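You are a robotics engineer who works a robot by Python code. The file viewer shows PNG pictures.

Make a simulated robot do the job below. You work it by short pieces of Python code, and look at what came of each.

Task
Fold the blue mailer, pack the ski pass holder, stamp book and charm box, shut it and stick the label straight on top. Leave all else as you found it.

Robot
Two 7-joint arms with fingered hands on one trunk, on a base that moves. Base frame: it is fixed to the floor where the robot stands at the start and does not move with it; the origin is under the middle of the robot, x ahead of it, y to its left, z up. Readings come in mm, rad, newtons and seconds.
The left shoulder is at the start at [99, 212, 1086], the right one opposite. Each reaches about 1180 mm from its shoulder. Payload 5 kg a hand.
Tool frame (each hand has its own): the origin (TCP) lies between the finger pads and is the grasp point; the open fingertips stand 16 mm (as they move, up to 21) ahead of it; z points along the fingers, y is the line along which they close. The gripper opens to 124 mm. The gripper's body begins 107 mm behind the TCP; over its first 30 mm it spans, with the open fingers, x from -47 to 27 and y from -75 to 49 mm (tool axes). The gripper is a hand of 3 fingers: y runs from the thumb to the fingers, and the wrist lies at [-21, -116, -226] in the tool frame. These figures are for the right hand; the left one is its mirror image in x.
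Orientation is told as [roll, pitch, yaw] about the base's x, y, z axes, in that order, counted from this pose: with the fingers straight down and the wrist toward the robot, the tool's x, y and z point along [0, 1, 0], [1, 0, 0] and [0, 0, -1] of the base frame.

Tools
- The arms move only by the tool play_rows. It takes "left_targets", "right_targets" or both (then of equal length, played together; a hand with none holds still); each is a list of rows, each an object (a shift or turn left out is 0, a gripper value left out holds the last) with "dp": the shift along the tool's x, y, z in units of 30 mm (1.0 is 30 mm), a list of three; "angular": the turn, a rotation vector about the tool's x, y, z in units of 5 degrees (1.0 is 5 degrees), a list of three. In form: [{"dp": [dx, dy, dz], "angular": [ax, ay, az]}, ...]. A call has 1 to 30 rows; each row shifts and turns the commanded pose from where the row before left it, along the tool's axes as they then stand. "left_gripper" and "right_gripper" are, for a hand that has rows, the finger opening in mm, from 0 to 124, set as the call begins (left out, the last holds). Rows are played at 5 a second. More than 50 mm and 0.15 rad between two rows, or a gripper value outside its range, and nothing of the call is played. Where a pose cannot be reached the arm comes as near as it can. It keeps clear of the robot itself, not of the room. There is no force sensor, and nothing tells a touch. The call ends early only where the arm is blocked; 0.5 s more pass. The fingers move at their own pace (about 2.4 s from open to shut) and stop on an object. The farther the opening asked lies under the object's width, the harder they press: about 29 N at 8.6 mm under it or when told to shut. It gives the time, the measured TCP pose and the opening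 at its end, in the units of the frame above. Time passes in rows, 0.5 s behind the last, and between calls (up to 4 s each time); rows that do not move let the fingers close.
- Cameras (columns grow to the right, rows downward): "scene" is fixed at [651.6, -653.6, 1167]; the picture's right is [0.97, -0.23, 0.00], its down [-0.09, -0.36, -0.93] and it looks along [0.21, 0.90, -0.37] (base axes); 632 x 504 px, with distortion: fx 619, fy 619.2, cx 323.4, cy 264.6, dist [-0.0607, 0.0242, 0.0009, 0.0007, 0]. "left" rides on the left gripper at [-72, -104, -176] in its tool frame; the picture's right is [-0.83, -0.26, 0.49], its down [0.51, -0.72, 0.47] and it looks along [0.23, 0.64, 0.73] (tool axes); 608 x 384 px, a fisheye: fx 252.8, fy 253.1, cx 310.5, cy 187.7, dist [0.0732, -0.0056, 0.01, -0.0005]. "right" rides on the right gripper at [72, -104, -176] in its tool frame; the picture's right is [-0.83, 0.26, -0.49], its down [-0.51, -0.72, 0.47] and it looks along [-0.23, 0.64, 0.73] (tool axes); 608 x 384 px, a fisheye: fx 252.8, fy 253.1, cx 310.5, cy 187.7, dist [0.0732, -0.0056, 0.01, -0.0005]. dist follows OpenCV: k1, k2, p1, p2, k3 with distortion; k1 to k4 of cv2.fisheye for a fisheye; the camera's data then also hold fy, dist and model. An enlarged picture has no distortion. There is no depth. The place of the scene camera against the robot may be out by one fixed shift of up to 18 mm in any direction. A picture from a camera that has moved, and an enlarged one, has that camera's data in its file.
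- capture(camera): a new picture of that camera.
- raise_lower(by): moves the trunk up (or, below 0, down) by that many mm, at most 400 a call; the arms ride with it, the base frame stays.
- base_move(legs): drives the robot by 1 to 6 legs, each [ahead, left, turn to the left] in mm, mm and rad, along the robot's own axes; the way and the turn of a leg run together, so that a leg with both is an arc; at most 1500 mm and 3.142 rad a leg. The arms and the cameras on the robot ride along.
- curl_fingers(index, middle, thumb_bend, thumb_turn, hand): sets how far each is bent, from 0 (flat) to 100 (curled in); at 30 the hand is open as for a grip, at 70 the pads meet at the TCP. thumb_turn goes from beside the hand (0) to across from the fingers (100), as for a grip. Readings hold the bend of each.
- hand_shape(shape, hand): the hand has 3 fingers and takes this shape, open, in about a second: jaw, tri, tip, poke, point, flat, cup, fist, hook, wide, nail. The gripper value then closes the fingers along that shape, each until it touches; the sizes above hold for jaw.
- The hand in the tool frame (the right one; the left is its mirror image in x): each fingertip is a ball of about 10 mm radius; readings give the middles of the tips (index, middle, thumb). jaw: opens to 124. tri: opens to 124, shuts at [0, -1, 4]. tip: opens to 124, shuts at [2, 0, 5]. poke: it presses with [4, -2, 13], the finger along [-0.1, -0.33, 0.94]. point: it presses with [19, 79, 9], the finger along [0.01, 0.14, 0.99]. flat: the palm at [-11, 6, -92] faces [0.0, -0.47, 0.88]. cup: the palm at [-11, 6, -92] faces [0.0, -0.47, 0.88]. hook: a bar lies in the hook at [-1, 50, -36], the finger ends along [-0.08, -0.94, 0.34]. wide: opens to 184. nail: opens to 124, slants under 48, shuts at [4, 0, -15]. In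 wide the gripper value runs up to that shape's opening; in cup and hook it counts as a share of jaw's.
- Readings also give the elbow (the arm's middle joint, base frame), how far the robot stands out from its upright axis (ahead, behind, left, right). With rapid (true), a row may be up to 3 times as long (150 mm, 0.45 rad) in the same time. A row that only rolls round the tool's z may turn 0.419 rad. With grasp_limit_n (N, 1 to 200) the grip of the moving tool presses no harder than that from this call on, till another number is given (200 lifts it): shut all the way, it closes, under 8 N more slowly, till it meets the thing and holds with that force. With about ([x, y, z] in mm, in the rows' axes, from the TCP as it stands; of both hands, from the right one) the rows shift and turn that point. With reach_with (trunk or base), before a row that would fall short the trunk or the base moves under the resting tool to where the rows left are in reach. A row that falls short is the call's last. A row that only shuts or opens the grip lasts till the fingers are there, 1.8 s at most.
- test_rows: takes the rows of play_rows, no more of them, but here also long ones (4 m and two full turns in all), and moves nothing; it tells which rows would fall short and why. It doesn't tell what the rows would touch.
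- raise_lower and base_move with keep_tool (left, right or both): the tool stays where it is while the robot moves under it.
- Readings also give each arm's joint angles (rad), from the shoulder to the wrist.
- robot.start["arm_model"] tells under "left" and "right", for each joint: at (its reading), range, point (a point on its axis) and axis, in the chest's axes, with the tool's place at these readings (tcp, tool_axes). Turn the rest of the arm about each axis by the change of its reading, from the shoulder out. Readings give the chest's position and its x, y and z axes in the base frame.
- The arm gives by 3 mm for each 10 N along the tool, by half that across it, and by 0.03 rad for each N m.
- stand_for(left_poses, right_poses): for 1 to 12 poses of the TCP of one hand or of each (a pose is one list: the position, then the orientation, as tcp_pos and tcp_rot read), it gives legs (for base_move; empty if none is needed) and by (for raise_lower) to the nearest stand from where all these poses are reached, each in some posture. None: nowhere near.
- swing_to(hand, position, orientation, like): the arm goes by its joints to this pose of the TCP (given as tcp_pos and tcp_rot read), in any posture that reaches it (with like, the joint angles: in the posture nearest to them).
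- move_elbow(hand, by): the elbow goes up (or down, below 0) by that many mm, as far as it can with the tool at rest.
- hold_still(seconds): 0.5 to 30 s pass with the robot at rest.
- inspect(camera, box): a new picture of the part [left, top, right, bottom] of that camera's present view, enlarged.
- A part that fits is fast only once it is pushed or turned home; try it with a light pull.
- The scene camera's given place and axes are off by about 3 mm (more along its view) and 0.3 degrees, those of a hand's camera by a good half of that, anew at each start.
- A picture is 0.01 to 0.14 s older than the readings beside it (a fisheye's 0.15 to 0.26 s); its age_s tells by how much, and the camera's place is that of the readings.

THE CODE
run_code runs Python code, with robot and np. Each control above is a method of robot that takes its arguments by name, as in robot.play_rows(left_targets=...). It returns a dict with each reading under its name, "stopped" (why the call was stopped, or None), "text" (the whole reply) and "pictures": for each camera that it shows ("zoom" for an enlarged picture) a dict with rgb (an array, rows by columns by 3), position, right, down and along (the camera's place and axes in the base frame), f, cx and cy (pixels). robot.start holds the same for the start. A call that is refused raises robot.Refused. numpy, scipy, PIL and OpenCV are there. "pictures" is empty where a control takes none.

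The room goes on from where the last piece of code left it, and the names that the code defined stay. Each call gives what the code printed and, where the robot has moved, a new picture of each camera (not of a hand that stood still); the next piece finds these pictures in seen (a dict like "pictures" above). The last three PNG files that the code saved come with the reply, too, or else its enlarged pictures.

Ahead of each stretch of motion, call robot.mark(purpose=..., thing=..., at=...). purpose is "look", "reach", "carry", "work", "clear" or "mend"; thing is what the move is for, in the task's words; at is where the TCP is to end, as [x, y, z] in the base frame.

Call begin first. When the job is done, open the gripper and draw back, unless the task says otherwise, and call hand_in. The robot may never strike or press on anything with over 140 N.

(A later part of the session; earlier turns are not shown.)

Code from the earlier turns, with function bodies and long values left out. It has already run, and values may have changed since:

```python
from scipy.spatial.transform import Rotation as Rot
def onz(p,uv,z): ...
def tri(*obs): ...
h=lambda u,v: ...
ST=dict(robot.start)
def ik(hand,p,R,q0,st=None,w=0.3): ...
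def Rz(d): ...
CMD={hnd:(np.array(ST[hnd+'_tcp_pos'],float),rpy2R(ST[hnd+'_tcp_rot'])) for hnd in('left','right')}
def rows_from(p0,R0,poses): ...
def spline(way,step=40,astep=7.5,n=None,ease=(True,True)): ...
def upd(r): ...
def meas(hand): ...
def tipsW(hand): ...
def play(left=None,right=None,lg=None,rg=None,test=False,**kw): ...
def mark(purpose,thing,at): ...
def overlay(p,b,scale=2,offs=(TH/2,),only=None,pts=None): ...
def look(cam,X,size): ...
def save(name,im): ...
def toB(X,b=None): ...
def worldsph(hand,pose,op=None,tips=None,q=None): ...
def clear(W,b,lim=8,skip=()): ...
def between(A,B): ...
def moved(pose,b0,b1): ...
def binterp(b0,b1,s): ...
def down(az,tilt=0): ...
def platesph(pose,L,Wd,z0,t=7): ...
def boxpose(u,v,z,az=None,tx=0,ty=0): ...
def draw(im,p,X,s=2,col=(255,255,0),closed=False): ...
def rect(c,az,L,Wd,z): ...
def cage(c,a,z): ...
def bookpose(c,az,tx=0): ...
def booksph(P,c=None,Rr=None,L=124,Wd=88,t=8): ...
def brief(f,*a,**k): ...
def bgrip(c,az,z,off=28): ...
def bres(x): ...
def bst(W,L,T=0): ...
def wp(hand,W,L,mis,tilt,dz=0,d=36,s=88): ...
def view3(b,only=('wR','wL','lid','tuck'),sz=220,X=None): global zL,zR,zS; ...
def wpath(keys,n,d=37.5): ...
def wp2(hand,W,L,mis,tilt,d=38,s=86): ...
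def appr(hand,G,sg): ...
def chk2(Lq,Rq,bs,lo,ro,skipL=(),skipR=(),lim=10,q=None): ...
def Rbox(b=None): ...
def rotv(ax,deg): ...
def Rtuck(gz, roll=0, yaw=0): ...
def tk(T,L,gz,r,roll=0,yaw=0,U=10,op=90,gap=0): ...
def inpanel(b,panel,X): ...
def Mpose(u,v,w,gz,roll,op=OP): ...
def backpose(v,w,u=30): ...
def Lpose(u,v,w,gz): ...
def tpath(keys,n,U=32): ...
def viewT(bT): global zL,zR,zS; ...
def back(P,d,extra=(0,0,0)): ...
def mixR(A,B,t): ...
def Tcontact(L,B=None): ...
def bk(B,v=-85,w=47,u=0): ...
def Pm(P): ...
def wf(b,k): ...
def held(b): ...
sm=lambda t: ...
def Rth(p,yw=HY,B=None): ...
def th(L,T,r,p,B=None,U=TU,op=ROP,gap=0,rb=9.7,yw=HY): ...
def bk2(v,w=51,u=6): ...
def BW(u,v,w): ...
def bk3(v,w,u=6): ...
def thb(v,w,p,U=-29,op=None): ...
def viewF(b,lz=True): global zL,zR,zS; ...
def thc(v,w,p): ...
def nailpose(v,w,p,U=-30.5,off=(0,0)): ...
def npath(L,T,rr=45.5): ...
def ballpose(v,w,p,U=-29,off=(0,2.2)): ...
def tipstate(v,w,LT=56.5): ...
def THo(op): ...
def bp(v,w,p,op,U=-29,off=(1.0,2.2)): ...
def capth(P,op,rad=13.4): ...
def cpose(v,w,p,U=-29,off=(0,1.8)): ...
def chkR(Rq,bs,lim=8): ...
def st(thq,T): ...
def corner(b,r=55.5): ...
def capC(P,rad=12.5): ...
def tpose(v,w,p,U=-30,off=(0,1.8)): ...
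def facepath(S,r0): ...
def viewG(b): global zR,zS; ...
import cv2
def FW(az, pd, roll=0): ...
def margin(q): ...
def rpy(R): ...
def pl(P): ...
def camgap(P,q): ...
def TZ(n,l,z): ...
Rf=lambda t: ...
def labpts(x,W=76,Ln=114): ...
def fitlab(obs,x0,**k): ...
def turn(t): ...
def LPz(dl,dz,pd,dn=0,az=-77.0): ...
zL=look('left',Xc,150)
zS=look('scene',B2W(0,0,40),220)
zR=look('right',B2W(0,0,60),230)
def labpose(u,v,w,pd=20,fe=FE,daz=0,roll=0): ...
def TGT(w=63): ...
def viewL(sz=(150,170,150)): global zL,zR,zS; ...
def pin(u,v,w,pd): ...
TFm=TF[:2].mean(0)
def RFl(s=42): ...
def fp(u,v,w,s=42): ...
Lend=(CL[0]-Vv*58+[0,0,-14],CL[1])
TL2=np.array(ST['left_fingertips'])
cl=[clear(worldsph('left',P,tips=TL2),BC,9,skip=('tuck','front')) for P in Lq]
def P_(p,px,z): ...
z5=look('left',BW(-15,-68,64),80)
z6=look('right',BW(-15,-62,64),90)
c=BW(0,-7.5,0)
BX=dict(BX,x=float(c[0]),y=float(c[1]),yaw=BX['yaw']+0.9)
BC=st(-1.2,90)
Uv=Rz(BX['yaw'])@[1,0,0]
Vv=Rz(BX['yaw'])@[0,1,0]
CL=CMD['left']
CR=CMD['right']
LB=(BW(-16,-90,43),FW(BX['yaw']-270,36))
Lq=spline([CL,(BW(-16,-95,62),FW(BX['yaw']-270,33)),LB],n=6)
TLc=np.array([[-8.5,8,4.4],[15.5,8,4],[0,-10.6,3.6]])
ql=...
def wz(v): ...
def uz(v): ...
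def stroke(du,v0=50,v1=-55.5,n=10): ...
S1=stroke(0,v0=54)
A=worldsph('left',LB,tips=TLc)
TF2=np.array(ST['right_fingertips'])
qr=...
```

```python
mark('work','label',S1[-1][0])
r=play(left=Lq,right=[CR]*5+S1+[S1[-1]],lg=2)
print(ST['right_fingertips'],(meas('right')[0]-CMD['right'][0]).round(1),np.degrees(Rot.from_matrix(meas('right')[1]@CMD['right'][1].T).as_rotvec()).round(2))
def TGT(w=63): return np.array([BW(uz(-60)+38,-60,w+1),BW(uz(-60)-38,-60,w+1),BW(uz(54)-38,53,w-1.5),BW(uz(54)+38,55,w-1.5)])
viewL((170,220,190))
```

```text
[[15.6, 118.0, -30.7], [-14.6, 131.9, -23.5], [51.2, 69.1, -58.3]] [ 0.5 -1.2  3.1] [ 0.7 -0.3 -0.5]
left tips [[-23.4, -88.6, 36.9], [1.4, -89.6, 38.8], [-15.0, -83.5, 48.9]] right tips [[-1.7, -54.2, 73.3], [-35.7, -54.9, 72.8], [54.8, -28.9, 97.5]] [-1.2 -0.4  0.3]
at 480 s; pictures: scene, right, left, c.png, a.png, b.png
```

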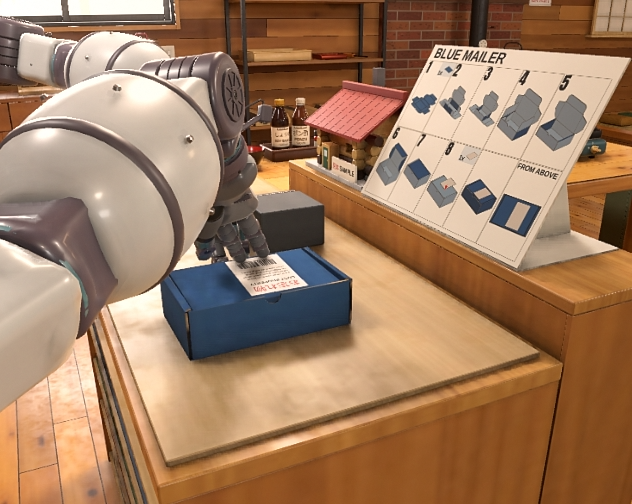

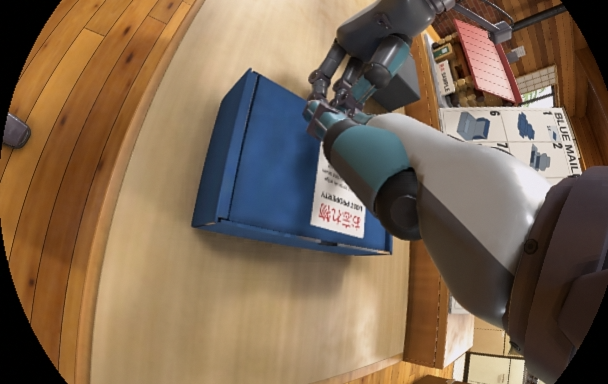

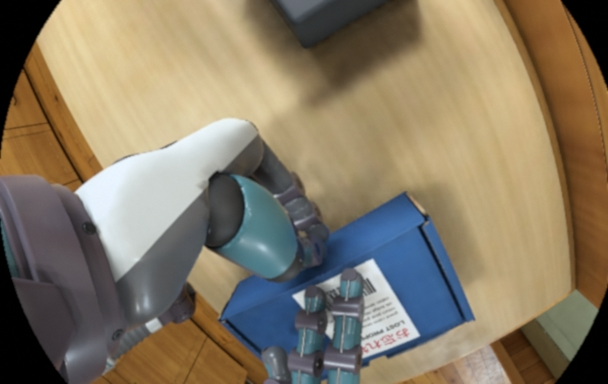

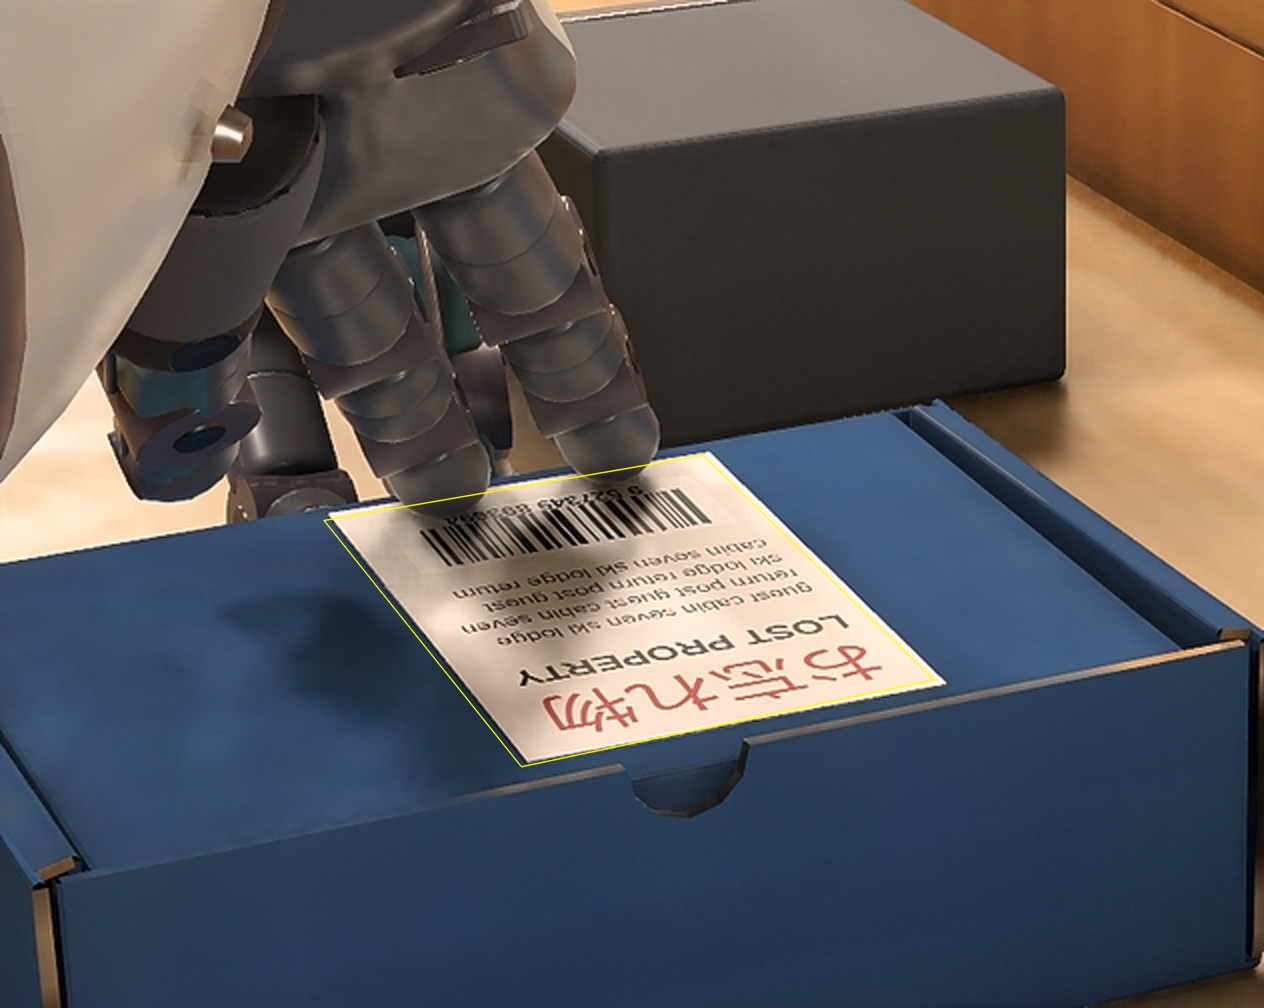

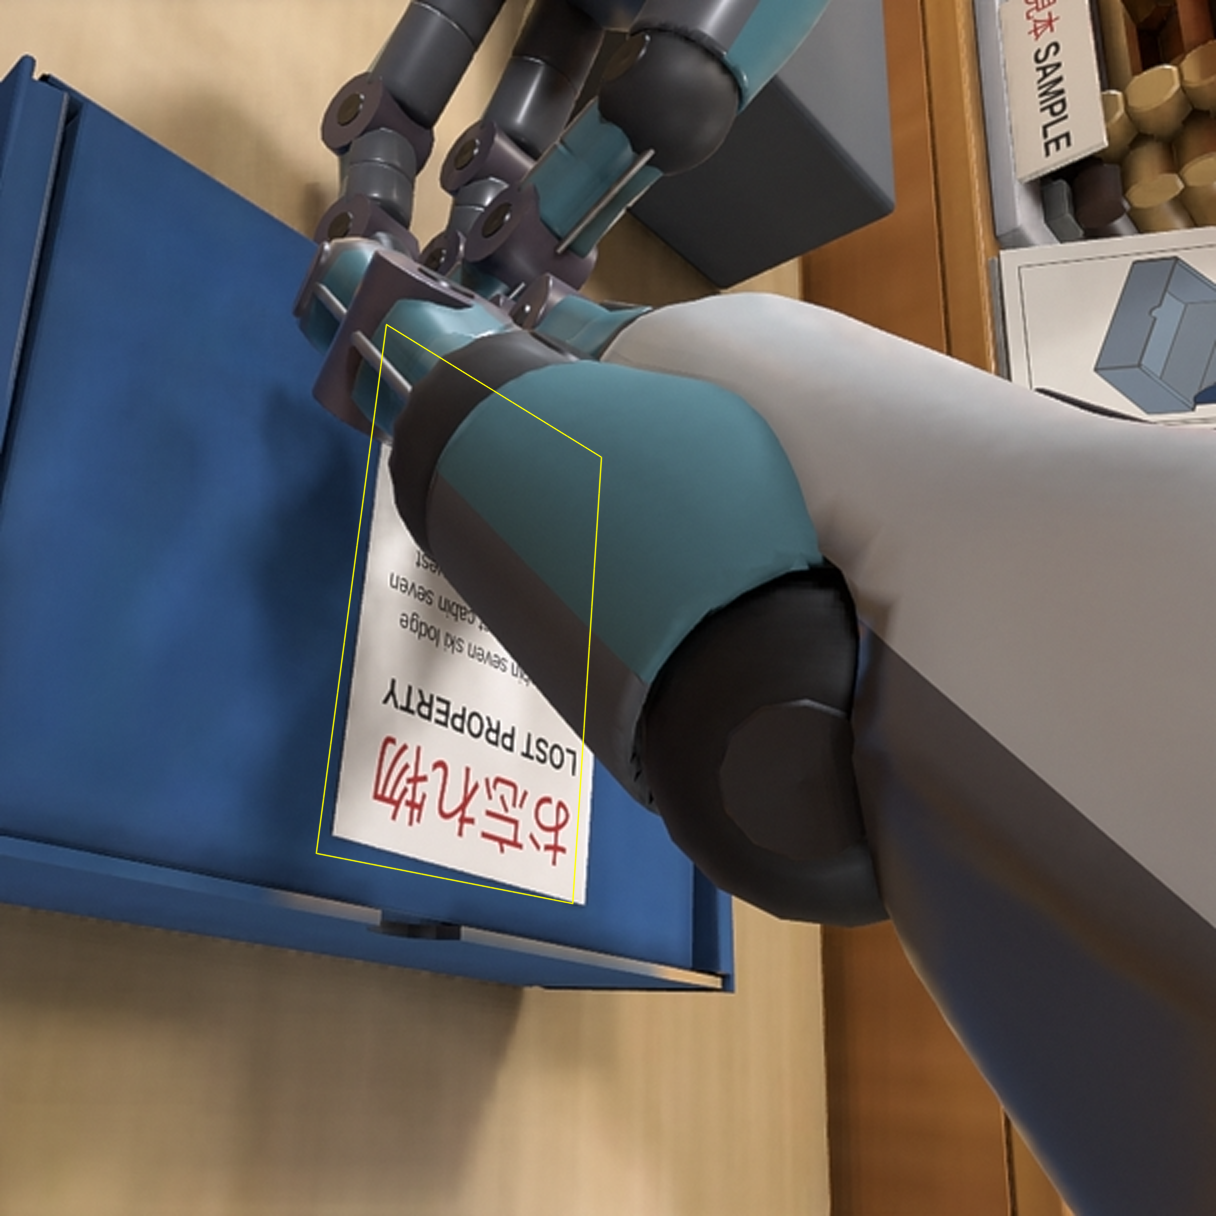

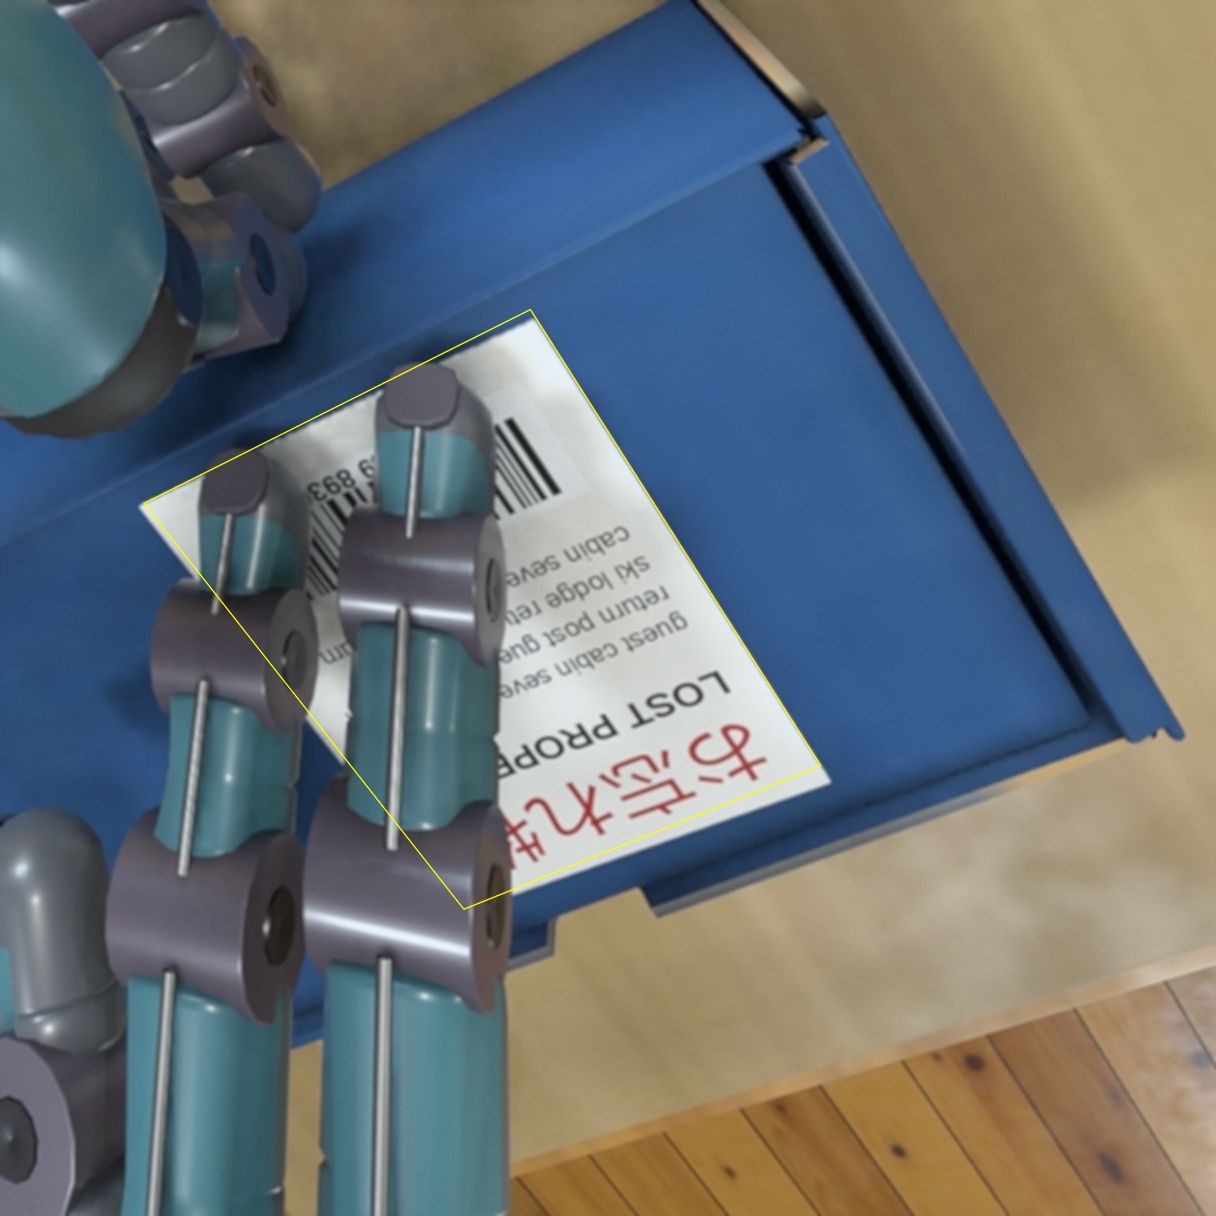

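```python
def wp(du,v,dw=-0.3): return fp(uz(v)+du,v,wz(v)+dw)
S2=[wp(6,-55.5),wp(13,-55.5),wp(16.5,-53)]+[wp(16.5,v) for v in (-44,-31,-17,-3,11,25,37,45)]+[wp(14,48.5),wp(5,49),wp(-5,49),wp(-14,49),wp(-17.5,46)]+[wp(-17.5,v) for v in (37,24,10,-4,-18,-32,-44,-52,-55.5)]
tt=robot.test_rows(right_targets=rows_from(*CMD['right'],S2))['text']; print(tt)
if 'every row' in tt:
    mark('work','label',S2[-1][0])
    r=play(right=S2+[S2[-1]])
    print(ST['right_fingertips'],(meas('right')[0]-CMD['right'][0]).round(1))
    viewL((170,220,190))
```

```text
every row is in reach
right fingertips at the last pose, as now bent (base frame): [[727.0, 153.0, 857.0], [761.0, 161.0, 858.0], [679.0, 115.0, 883.0]]
[[15.6, 120.1, -31.9], [-14.4, 131.7, -25.1], [51.2, 69.1, -58.3]] [-0.8  0.2  3.2]
left tips [[-23.3, -89.0, 37.1], [1.5, -89.9, 39.0], [-15.0, -83.8, 49.1]] right tips [[-18.2, -58.2, 73.8], [-51.1, -57.1, 73.9], [38.7, -30.4, 97.4]] [-1.3 -0.1  0.5]
at 486 s; pictures: scene, right, c.png, a.png, b.png
```

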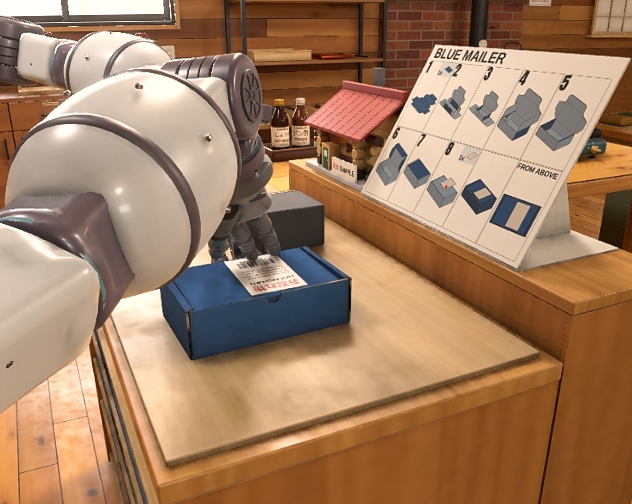

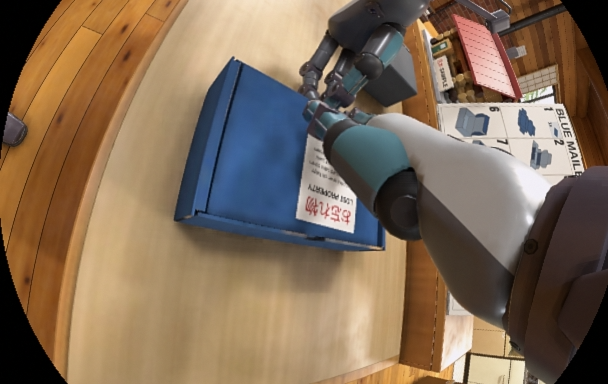

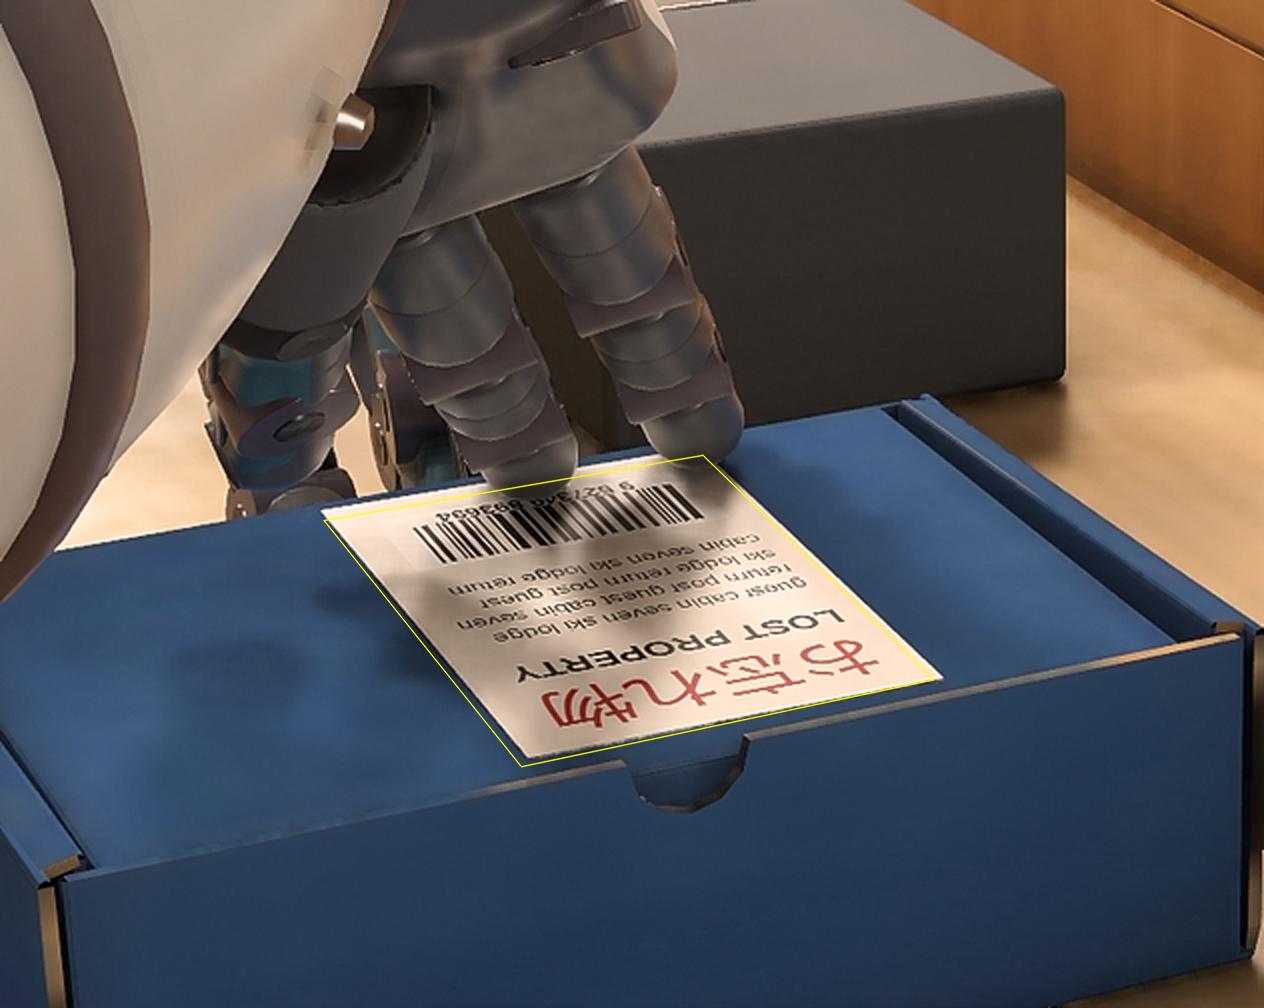

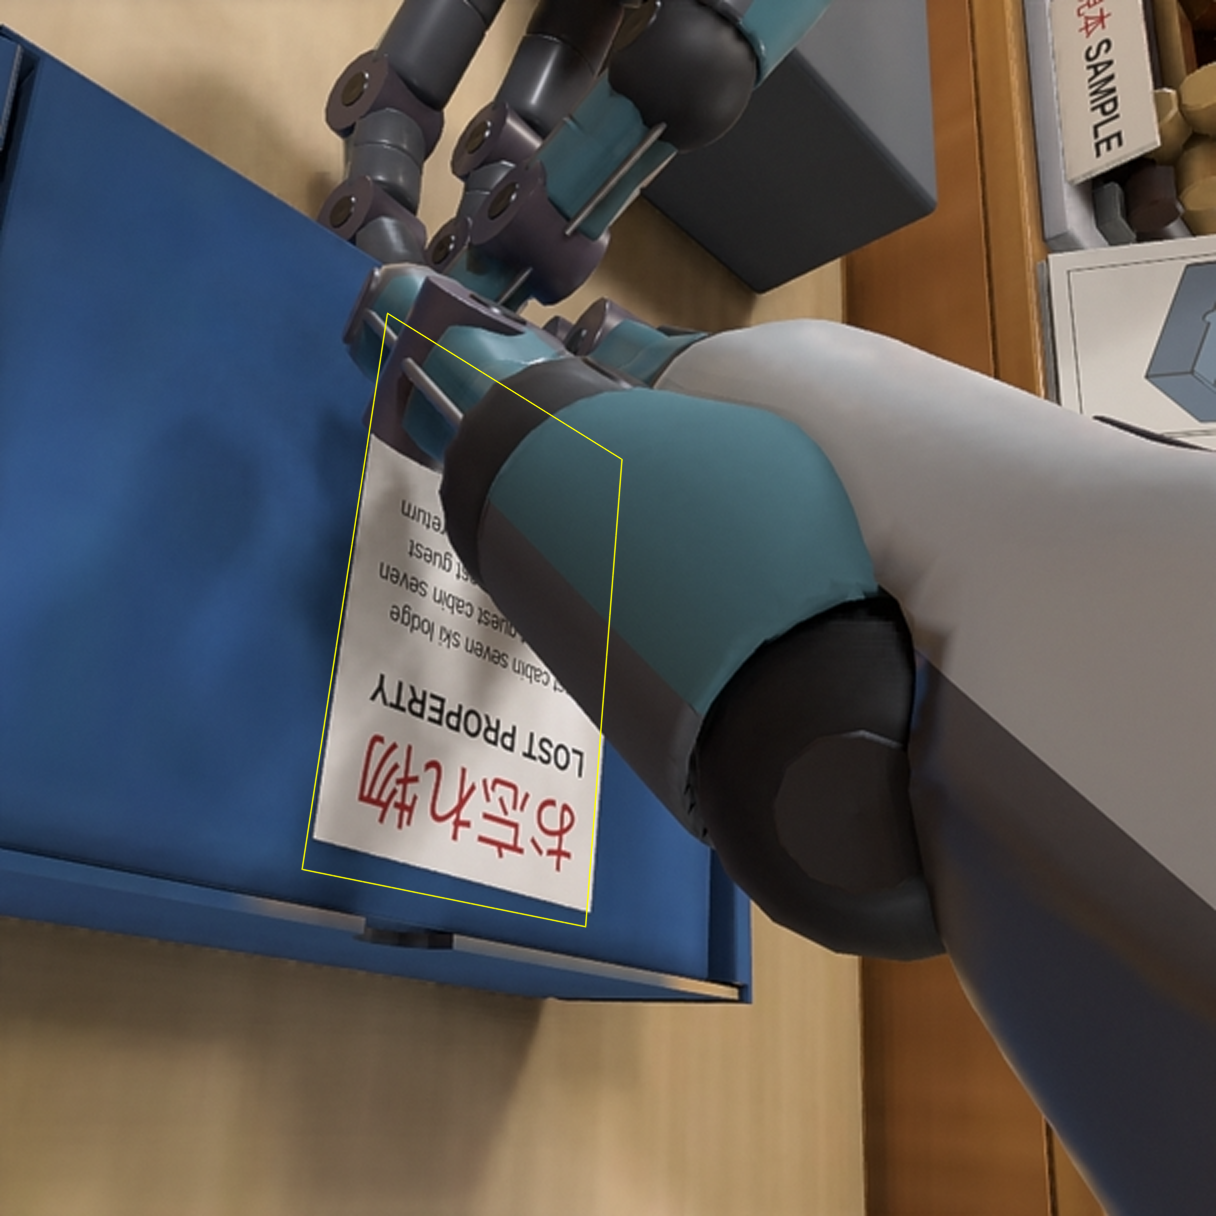

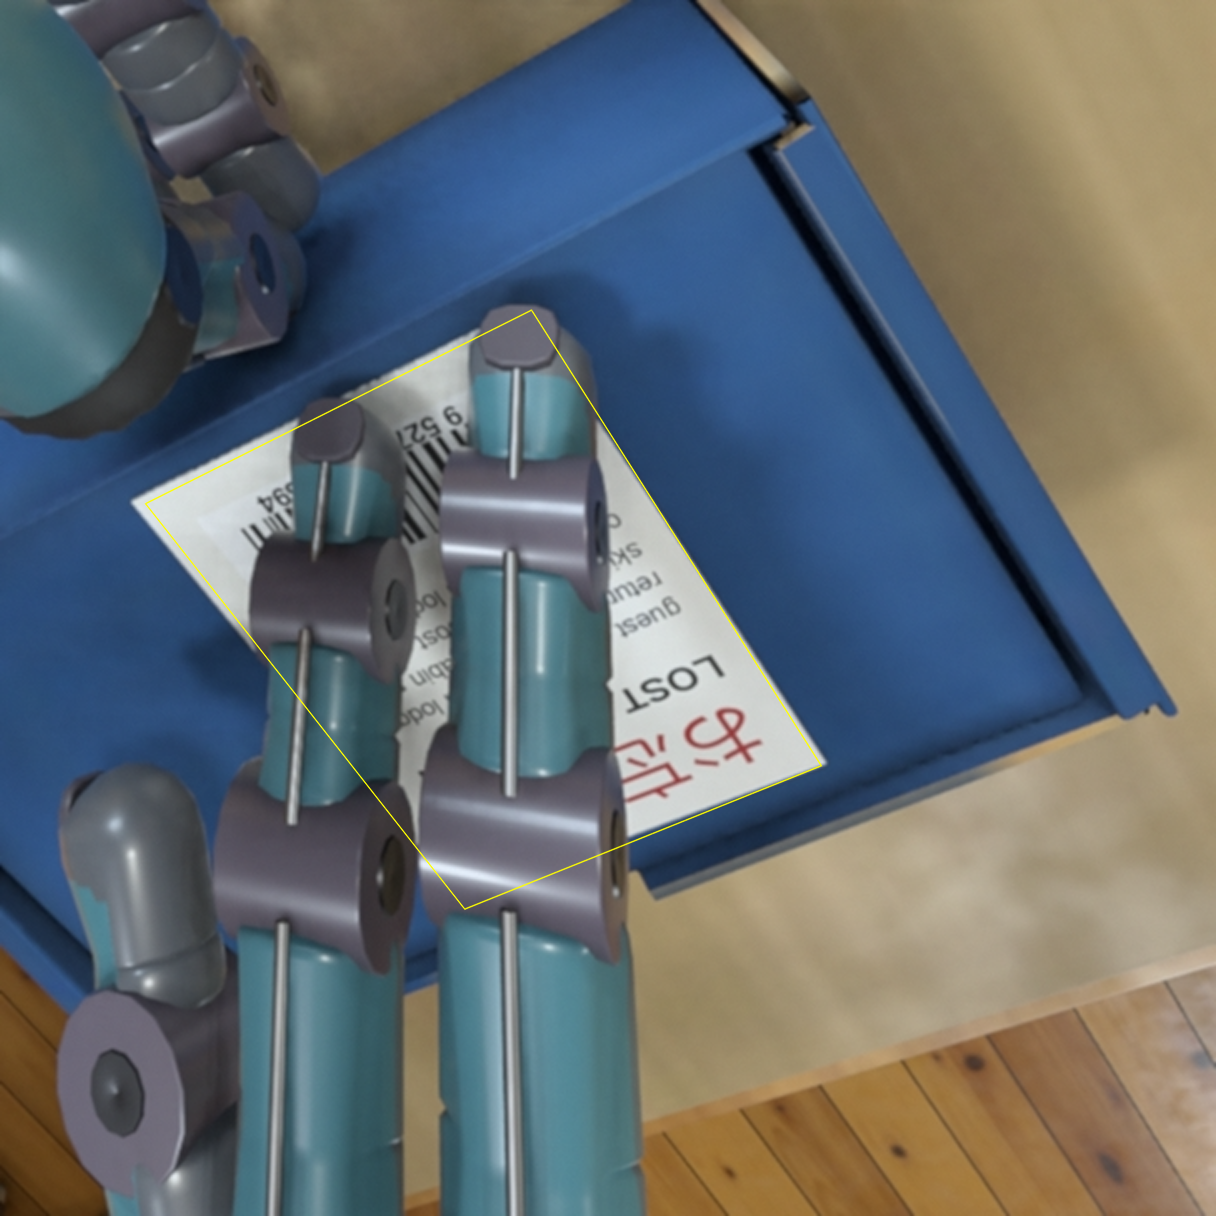

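```python
CL=CMD['left']; CR=CMD['right']
L1=(CL[0]-Vv*40+[0,0,42],CL[1]); L2=(CL[0]-Vv*105+Uv*70+[0,0,125],FW(BX['yaw']-270,30))
R1=(CR[0]+Vv*14+[0,0,45],CR[1]); R2=(BW(55,175,185),down(58))
Lq1=spline([CL,L1],n=4,ease=(True,False)); Rq1=spline([CR,(CR[0]+[0,0,16],CR[1]),R1],n=4,ease=(True,False))
Lq2=spline([L1,L2],n=8,ease=(False,True)); Rq2=spline([R1,R2],n=8,ease=(False,True))
chk2(Lq1+Lq2,Rq1+Rq2,None,[2,2,2,2,20,40,60,80],184,lim=15)
tt=robot.test_rows(left_targets=rows_from(*CL,Lq1+Lq2),right_targets=rows_from(*CR,Rq1+Rq2))['text']; print(tt)
```

```text
0 L {} R {} (31, 'thumb', 'index') 
1 L {} R {} (43, 'thumb', 'index') 
2 L {} R {} (59, 'thumb', 'index') 
3 L {} R {} (78, 'thumb', 'index') 
4 L {} R {} (98, 'thumb', 'index') 
5 L {} R {} (117, 'thumb', 'index') 
6 L {} R {} (138, 'thumb', 'index') 
7 L {} R {} (161, 'thumb', 'index') 
8 L {} R {} (190, 'thumb', 'index') 
9 L {} R {} (219, 'thumb', 'index') 
10 L {} R {} (241, 'thumb', 'index') 
11 L {} R {} (251, 'thumb', 'index') 
ql [1.86, 1.34, -1.41, 2.07, 1.74, -1.22, 2.49] qr [1.61, 0.79, -0.98, 1.92, 1.34, -1.26, -0.02]
every row is in reach
left fingertips at the last pose, as now bent (base frame): [[634.0, 272.0, 949.0], [610.0, 267.0, 952.0], [626.0, 266.0, 962.0]]
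right fingertips at the last pose, as now bent (base frame): [[760.0, 22.0, 1006.0], [792.0, 16.0, 1000.0], [702.0, -2.0, 1033.0]]
at 486 s; pictures: scene
```

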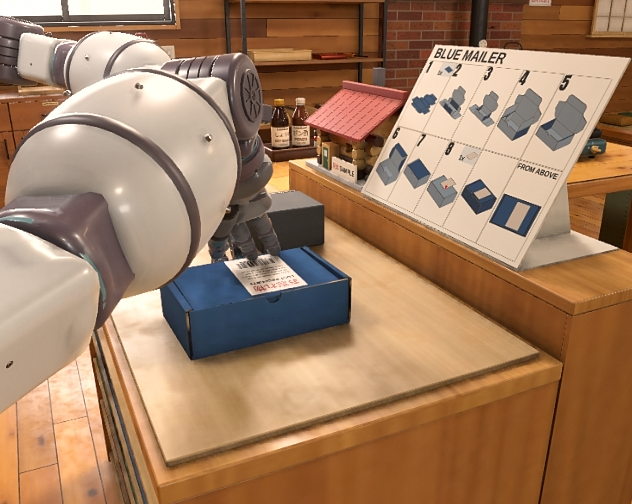

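```python
mark('clear','mailer',R2[0])
r=play(left=Lq1,right=Rq1)
if not r['stopped']: r=play(left=Lq2+[Lq2[-1]],right=Rq2,lg=90,grasp_limit_n=200)
print(ST['left_opening'],ST['right_opening'],ST['right_shape'],ST['left_shape'])
X=BW(0,0,50)
zS=look('scene',X,220); save('c.png',overlay(zS,None))
zR=look('right',X,190); save('a.png',overlay(zR,None))
zL=look('left',X,200); save('b.png',overlay(zL,None))
```

```text
92.3 0.0 flat wide
at 489 s; pictures: scene, right, left, c.png, a.png, b.png
```

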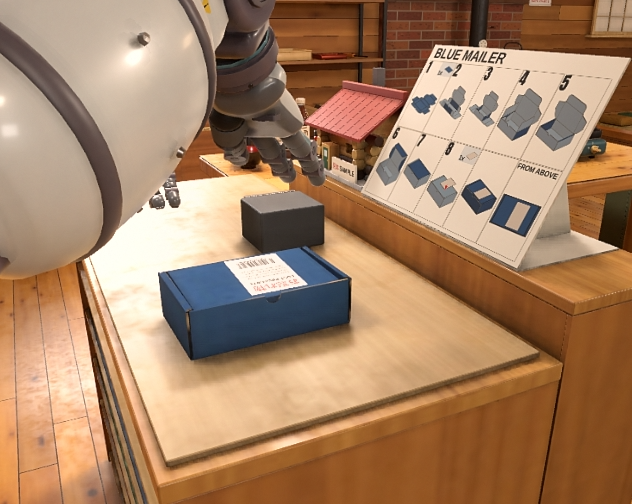

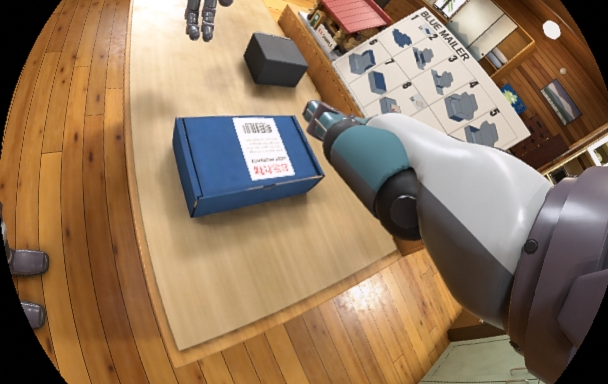

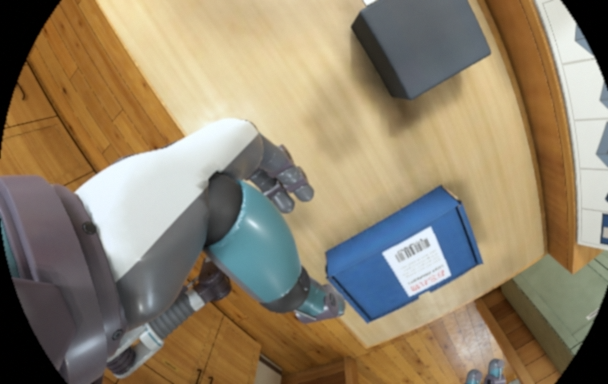

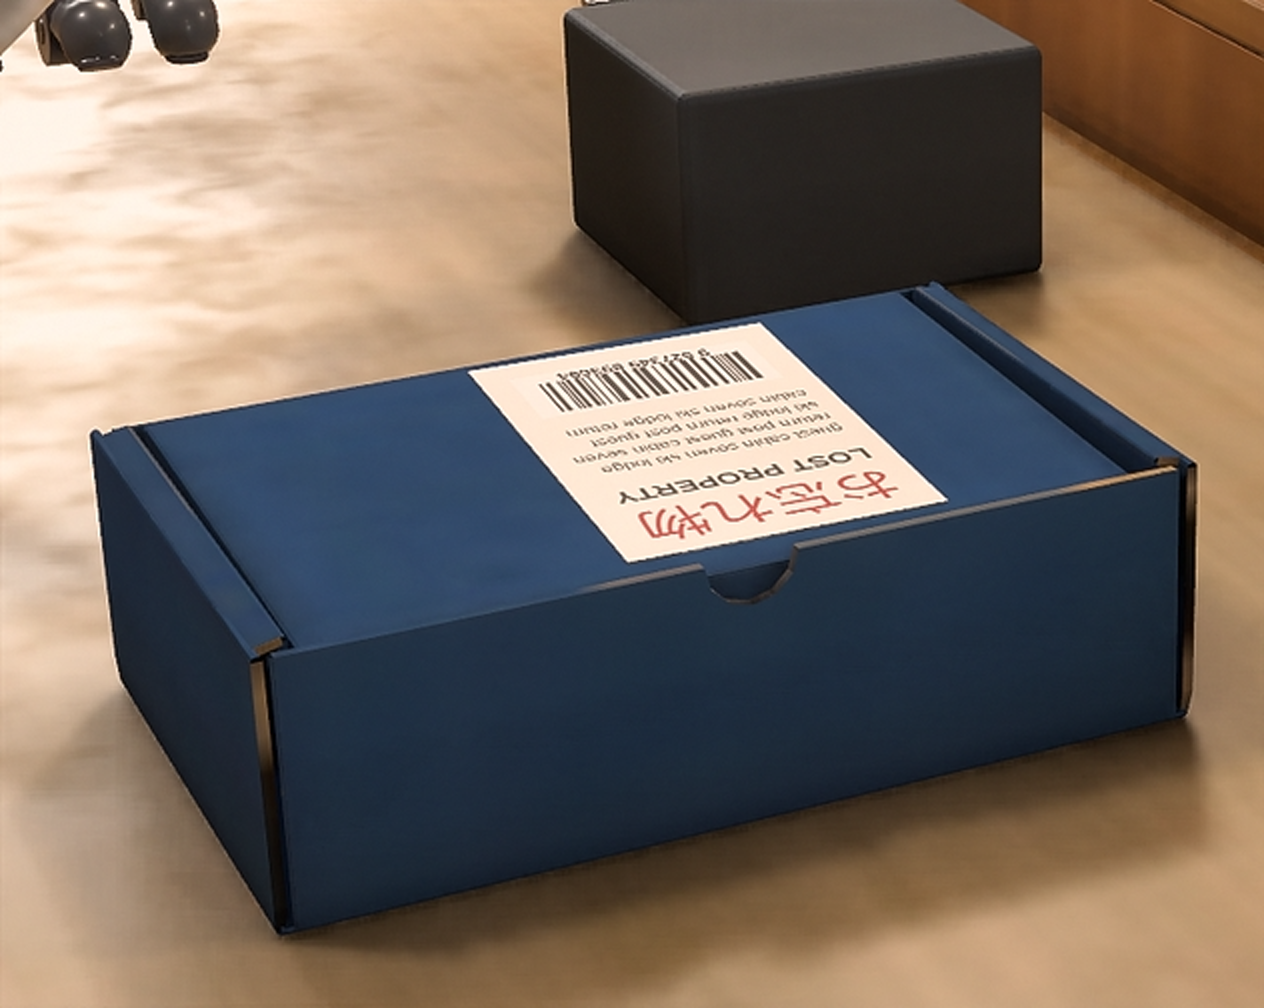

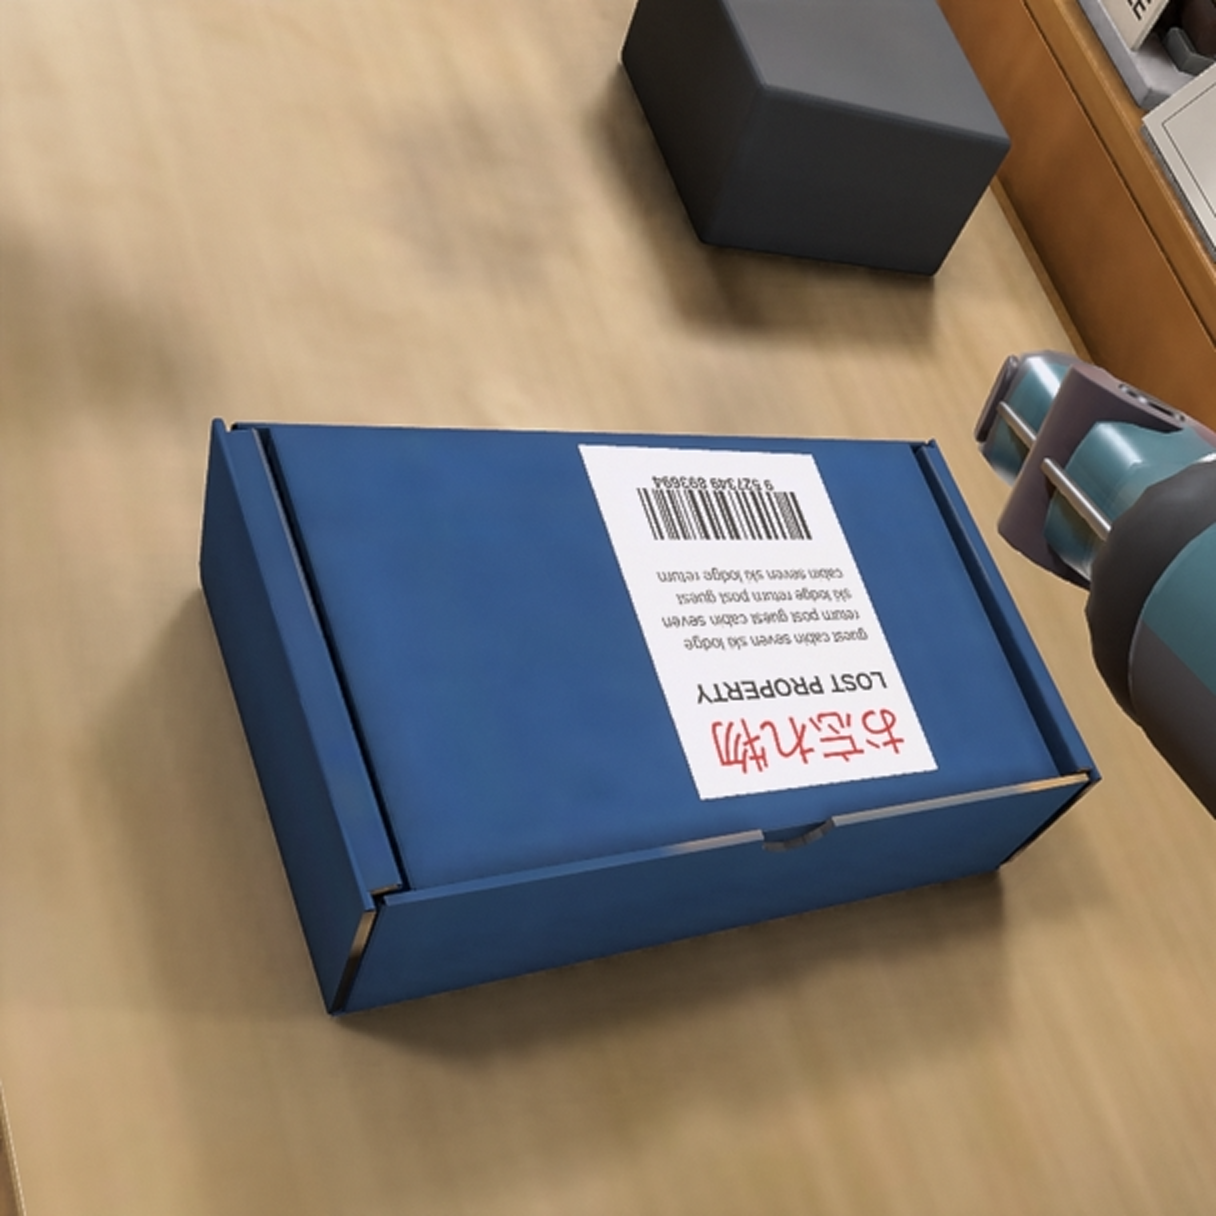

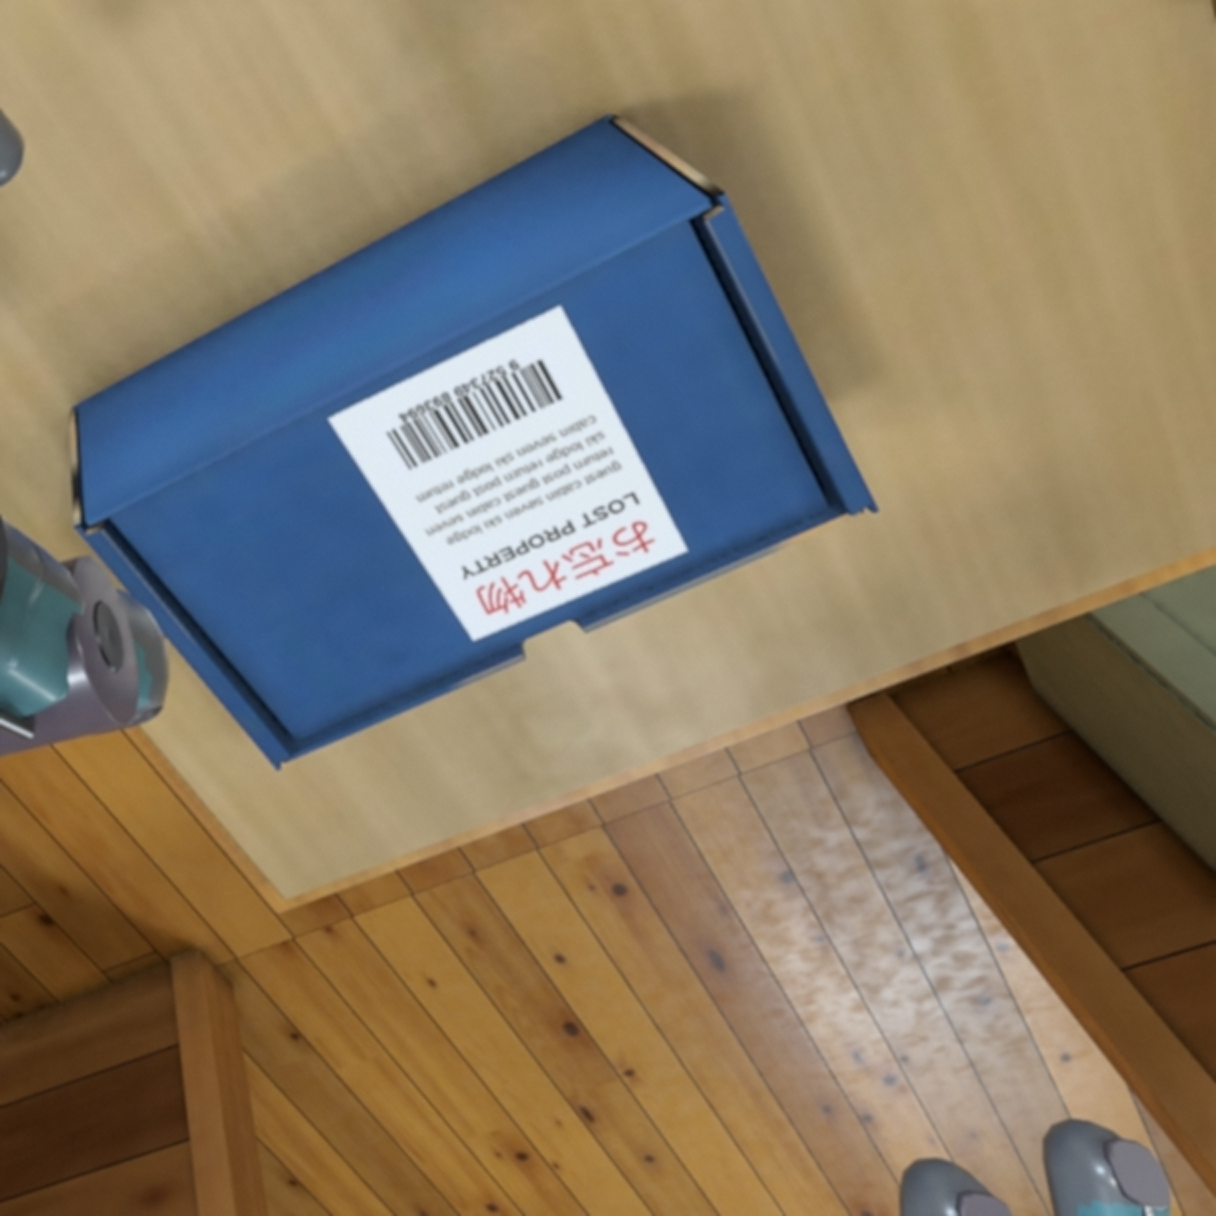

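```python
for nm,lid_,lab_ in (('left',[(692,222),(829,499),(291,739),(112,521)],[(560,305),(688,551),(473,641),(328,418)]),):
    Hm=cv2.getPerspectiveTransform(np.float32(lid_),np.float32([[-97.5,-65],[-97.5,63],[97.5,63],[97.5,-65]]))
    o=cv2.perspectiveTransform(np.float32([lab_]),Hm)[0]; print(nm,o.round(1).tolist(),'centre',o.mean(0).round(1))
    d=(o[1]+o[2]-o[0]-o[3]); e_=(o[2]+o[3]-o[0]-o[1]); print('angle',np.degrees(np.arctan2(d[0],d[1])).round(1),np.degrees(np.arctan2(-e_[1],e_[0])).round(1))
for s_,r_,l_ in (((762,322),(812,454),(560,305)),((948,500),(938,768),(688,551)),((626,562),(702,800),(473,641)),((467,370),(578,445),(328,418))):
    X,e=tri((zS,h(*s_)),(zR,h(*r_)),(zL,h(*l_))); print(toB(X,BX).round(1),e.round(1))
for s_,r_,l_ in (((901,291),(912,446),(692,222)),((147,428),(271,430),(112,521))):
    X,e=tri((zS,h(*s_)),(zR,h(*r_)),(zL,h(*l_))); print('lid',toB(X,BX).round(1),e.round(1))
mark('clear','mailer',CMD['right'][0])
upd(robot.hand_shape(shape='jaw',hand='right'))
print(ST['right_opening'],ST['right_shape'],toB(tipsW('right'),BX).round())
zS=look('scene',BW(0,0,50),220); save('c.png',overlay(zS,None))
```

```text
left [[-55.29999923706055, -59.900001525878906], [-52.29999923706055, 58.29999923706055], [23.100000381469727, 55.400001525878906], [20.5, -62.0]] centre [-16.   -2.1]
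angle 1.4 1.9
[[-56.2 -60.7  66.5]] [0.8 4.  3.7]
[[-53.5  54.3  63.3]] [1.1 2.8 2.8]
[[22.4 52.7 63.4]] [1.6 3.3 3.7]
[[ 19.9 -62.6  66.8]] [1.2 4.  3.8]
lid [[-97.7 -65.8  66. ]] [1.1 3.8 2.8]
lid [[ 97.5 -65.3  66.2]] [2.5 3.8 4.2]
119.2 jaw [[ 10. 118. 182.]
 [ -8. 132. 181.]
 [107. 212. 181.]]
at 490 s; pictures: scene, right, c.png
```

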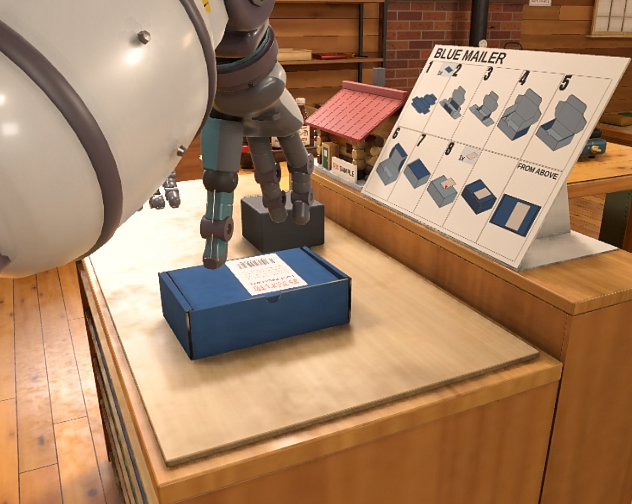

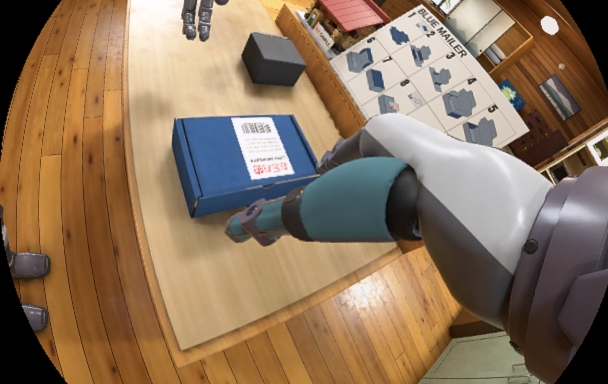

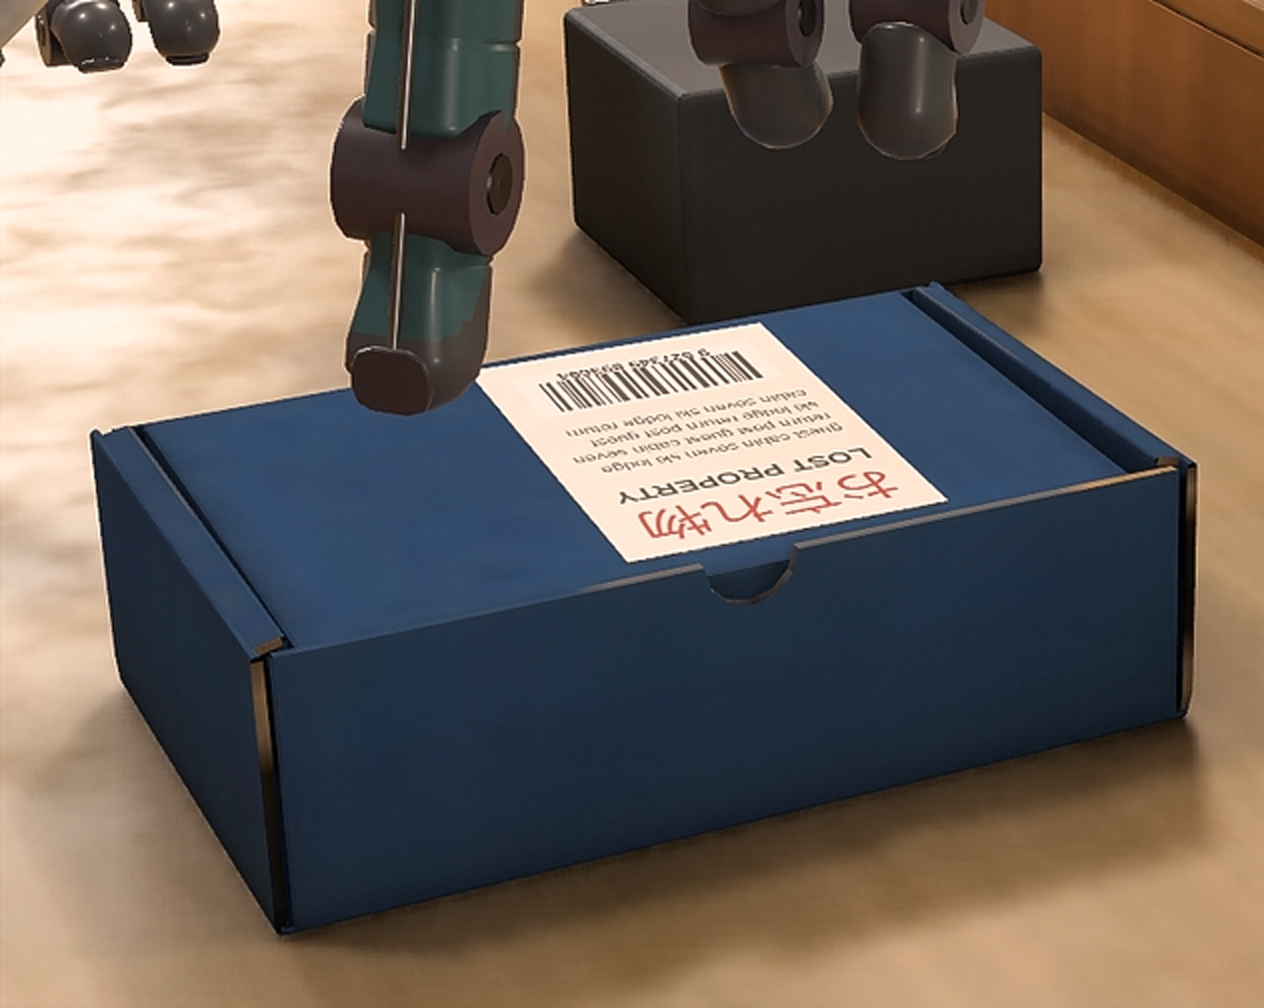

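Request:
hand_in()

```text
Handed in.
```

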